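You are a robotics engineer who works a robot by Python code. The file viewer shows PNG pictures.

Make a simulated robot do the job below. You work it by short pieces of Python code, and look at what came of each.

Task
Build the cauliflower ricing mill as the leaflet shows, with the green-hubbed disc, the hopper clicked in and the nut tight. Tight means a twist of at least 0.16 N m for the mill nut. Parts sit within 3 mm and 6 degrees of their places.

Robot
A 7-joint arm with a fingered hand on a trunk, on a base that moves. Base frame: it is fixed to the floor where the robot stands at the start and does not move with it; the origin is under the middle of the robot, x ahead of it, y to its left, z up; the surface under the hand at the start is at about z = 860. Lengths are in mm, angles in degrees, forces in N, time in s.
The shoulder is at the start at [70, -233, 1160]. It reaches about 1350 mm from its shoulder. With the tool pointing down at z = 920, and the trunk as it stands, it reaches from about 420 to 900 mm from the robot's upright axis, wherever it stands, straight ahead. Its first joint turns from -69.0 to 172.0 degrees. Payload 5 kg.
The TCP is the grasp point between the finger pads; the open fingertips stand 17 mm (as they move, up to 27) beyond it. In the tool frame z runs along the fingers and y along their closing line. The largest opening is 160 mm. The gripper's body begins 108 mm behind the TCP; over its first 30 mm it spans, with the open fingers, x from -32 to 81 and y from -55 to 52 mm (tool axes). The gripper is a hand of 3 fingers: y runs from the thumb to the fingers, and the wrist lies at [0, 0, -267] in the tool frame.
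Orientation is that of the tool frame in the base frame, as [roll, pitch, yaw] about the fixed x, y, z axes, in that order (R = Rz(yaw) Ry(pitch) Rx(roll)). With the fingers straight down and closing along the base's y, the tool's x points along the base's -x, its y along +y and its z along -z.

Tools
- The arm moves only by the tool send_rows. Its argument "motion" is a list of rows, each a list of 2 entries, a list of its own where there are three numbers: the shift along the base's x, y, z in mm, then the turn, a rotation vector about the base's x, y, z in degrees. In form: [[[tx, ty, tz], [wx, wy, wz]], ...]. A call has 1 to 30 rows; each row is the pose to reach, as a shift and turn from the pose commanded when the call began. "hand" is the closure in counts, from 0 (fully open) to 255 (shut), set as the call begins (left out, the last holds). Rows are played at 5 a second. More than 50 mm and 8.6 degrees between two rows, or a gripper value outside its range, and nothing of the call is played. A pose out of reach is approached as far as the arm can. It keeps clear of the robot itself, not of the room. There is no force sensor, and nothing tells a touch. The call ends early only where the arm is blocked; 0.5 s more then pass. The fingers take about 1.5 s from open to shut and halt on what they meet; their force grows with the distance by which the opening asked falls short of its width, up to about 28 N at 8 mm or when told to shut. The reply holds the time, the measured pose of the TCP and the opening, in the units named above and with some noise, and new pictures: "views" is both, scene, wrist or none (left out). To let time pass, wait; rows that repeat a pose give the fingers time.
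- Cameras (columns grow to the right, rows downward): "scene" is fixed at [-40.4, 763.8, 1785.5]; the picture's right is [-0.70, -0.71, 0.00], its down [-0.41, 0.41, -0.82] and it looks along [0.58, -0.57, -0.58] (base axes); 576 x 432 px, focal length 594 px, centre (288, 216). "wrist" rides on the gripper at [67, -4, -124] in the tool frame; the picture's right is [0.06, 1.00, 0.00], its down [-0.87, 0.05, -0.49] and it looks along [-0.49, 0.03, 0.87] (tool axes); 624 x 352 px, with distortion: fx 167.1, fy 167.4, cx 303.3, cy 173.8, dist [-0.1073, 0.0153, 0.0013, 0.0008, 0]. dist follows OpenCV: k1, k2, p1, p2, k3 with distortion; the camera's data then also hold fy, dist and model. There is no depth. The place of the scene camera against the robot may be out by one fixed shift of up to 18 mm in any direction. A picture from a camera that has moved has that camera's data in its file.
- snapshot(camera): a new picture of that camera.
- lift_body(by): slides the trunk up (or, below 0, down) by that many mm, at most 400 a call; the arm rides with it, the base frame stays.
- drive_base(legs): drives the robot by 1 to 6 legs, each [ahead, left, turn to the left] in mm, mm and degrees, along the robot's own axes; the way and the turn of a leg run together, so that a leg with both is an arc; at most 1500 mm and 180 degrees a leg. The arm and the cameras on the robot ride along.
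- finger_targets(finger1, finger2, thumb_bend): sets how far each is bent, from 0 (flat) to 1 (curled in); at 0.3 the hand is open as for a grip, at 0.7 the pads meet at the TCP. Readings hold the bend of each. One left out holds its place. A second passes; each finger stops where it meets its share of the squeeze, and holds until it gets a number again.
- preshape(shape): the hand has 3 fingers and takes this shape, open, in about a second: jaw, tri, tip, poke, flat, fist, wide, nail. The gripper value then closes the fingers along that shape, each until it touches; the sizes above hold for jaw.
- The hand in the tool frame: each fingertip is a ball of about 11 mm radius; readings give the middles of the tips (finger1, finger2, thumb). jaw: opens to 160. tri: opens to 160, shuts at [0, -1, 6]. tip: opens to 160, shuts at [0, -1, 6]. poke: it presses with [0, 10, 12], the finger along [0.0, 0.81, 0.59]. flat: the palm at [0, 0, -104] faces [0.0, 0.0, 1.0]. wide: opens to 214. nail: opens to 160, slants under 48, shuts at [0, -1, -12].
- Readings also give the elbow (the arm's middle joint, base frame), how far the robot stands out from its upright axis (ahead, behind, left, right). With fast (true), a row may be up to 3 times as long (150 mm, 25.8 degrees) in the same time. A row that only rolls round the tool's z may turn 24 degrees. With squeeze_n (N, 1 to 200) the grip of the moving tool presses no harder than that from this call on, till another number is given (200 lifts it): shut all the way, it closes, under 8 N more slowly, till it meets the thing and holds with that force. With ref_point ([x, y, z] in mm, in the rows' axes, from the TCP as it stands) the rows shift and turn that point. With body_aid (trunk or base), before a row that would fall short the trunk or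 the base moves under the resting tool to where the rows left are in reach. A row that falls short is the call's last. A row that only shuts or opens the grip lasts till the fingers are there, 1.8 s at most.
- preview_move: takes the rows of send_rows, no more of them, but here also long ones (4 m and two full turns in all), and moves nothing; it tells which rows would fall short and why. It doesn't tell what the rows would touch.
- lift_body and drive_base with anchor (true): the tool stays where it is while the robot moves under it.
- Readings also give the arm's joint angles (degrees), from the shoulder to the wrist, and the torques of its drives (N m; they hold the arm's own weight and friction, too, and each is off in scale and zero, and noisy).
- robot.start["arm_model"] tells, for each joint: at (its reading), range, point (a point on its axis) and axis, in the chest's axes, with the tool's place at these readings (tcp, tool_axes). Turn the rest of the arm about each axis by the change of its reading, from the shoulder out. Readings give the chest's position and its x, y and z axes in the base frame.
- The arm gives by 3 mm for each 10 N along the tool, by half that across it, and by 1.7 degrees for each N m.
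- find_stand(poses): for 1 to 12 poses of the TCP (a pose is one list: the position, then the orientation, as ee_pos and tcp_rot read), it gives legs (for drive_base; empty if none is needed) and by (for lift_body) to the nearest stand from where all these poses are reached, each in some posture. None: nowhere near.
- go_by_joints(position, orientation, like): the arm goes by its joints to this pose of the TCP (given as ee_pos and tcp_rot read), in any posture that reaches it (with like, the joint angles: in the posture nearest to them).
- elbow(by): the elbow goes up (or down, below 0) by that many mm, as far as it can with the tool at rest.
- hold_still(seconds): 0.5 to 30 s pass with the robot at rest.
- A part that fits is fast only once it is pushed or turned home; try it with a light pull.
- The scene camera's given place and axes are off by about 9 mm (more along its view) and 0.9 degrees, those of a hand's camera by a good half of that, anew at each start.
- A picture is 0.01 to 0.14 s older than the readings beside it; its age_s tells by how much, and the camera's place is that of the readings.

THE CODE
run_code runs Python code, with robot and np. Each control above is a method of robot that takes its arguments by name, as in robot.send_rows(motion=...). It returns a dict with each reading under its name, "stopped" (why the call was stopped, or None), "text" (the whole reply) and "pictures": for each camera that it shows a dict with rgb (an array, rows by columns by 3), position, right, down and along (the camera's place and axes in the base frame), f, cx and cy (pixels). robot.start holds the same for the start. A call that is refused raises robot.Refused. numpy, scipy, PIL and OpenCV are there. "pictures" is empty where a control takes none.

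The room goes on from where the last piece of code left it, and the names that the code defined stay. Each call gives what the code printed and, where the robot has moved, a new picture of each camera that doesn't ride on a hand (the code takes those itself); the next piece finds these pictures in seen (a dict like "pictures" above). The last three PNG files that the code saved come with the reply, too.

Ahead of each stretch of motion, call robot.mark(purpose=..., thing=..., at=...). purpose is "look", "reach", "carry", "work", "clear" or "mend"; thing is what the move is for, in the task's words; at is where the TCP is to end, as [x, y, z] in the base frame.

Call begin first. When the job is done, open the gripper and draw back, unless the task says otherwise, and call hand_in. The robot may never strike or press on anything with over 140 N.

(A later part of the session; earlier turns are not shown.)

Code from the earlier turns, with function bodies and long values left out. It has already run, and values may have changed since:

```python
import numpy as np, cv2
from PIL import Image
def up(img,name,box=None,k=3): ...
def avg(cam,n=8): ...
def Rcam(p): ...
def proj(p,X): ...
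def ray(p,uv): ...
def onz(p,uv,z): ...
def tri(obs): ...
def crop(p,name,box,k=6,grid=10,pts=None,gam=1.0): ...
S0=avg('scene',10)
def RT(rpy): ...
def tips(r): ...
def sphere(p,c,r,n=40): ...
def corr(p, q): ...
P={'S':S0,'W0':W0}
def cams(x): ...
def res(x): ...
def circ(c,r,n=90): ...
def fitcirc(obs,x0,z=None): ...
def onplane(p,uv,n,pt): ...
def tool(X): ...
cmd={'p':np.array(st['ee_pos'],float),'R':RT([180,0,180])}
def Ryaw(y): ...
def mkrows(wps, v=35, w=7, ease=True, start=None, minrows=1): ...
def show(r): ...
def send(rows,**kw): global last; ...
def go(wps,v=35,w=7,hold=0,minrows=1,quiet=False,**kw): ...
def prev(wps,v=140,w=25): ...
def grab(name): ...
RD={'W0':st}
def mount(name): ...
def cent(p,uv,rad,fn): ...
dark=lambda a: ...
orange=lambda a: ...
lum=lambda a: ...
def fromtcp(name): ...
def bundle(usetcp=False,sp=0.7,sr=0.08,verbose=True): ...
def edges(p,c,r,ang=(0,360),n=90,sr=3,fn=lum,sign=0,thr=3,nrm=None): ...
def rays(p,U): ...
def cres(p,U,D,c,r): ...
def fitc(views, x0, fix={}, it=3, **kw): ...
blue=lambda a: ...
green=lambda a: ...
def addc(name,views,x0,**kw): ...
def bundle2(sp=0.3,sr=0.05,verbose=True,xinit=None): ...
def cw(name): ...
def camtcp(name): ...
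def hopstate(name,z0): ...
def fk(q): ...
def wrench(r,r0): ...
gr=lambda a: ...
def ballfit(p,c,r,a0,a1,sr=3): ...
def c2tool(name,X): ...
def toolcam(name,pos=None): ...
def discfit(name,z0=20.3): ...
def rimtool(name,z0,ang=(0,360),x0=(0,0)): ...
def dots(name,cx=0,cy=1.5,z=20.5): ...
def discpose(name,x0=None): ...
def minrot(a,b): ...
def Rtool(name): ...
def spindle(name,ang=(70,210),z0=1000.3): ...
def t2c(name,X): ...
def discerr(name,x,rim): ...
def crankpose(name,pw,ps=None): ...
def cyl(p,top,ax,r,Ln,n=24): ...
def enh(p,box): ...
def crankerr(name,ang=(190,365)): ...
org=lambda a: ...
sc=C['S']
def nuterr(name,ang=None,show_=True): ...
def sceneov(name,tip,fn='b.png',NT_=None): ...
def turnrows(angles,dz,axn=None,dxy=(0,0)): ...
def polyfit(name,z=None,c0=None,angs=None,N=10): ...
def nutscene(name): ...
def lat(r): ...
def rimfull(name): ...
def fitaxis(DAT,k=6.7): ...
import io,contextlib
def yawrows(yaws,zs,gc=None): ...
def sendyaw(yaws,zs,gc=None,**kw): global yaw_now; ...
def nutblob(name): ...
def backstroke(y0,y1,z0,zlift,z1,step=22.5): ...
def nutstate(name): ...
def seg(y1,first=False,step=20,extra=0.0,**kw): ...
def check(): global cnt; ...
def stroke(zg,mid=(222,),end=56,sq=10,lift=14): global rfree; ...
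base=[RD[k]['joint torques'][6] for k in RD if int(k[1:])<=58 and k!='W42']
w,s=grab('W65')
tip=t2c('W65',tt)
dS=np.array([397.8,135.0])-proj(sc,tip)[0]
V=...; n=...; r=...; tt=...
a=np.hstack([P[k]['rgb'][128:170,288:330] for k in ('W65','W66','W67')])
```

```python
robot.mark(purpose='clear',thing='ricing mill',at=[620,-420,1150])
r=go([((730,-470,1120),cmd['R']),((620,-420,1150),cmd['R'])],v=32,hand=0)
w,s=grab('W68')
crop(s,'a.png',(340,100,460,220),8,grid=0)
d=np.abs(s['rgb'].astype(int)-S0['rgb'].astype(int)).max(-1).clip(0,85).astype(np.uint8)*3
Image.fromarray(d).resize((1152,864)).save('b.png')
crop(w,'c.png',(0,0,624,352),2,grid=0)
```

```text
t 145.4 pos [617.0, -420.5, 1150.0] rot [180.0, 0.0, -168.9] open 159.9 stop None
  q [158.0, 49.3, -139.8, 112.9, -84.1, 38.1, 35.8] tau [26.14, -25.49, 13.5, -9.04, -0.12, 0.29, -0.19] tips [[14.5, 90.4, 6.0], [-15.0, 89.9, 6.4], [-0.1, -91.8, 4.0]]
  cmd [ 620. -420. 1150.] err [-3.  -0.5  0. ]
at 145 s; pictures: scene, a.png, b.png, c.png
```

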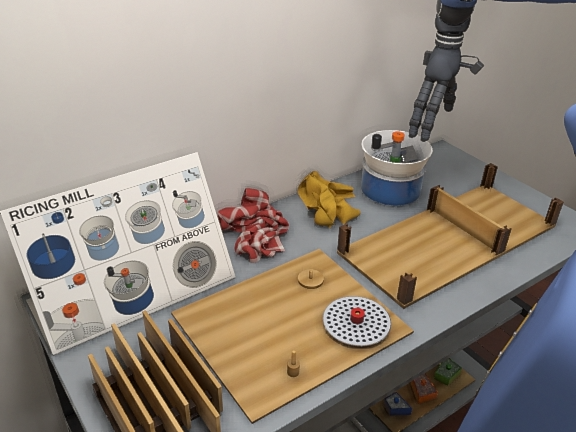

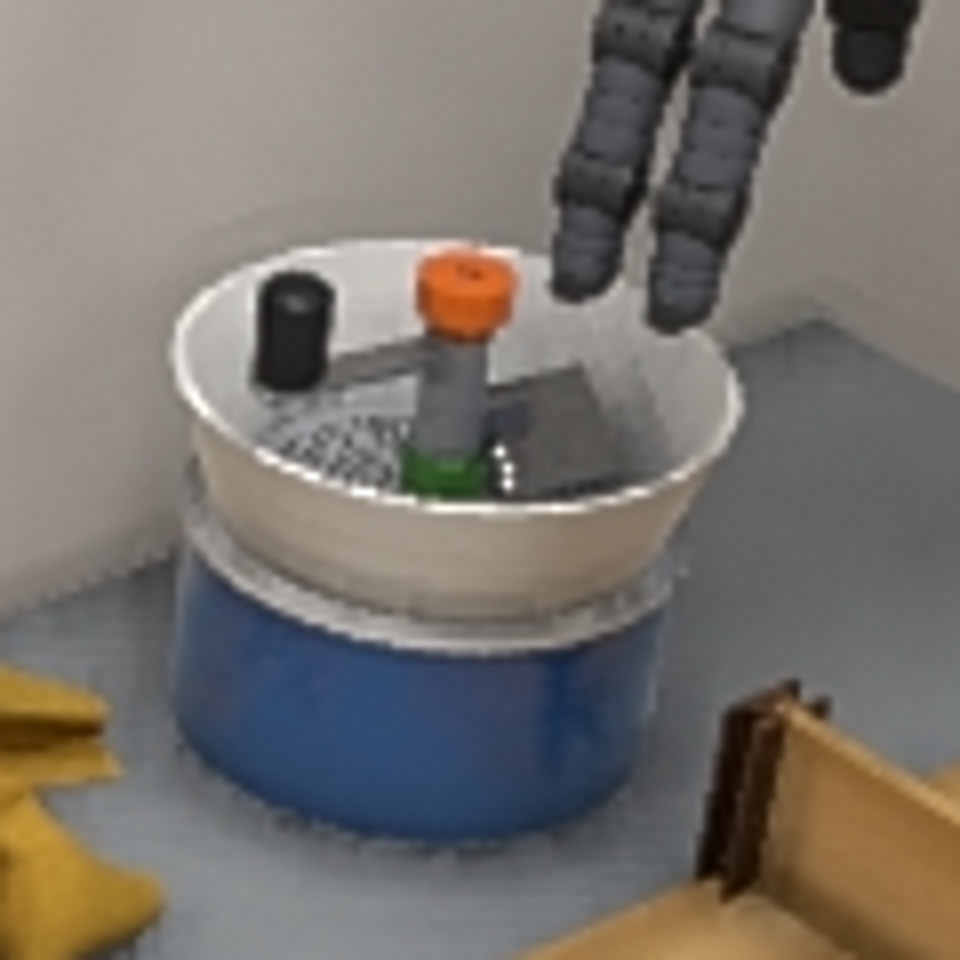

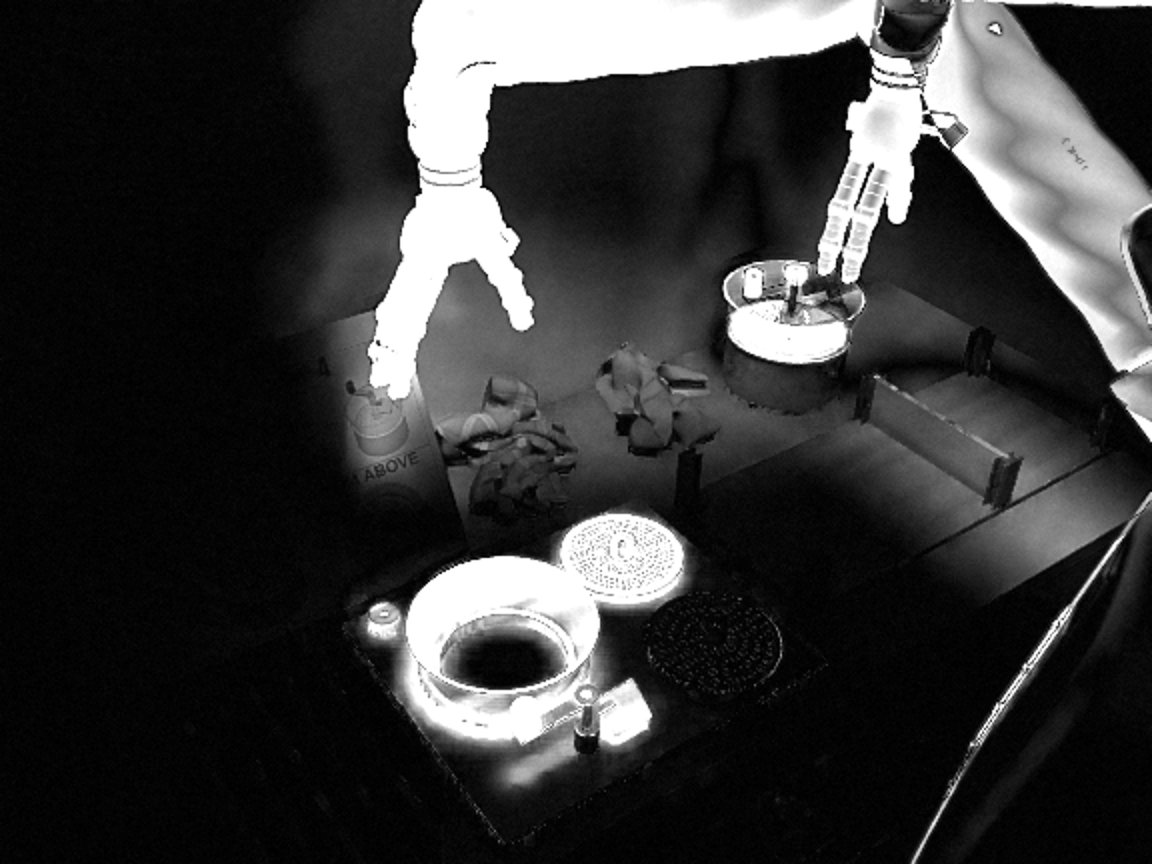

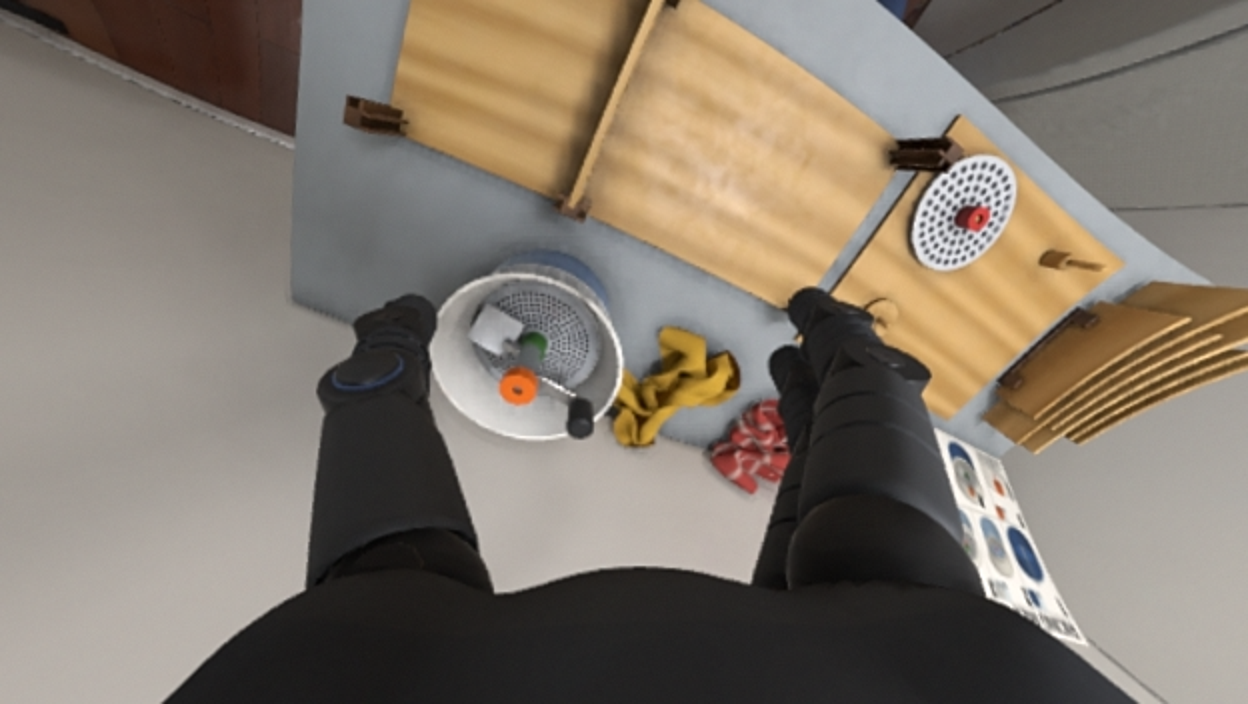

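Request:
hand_in()

```text
Handed in.
```

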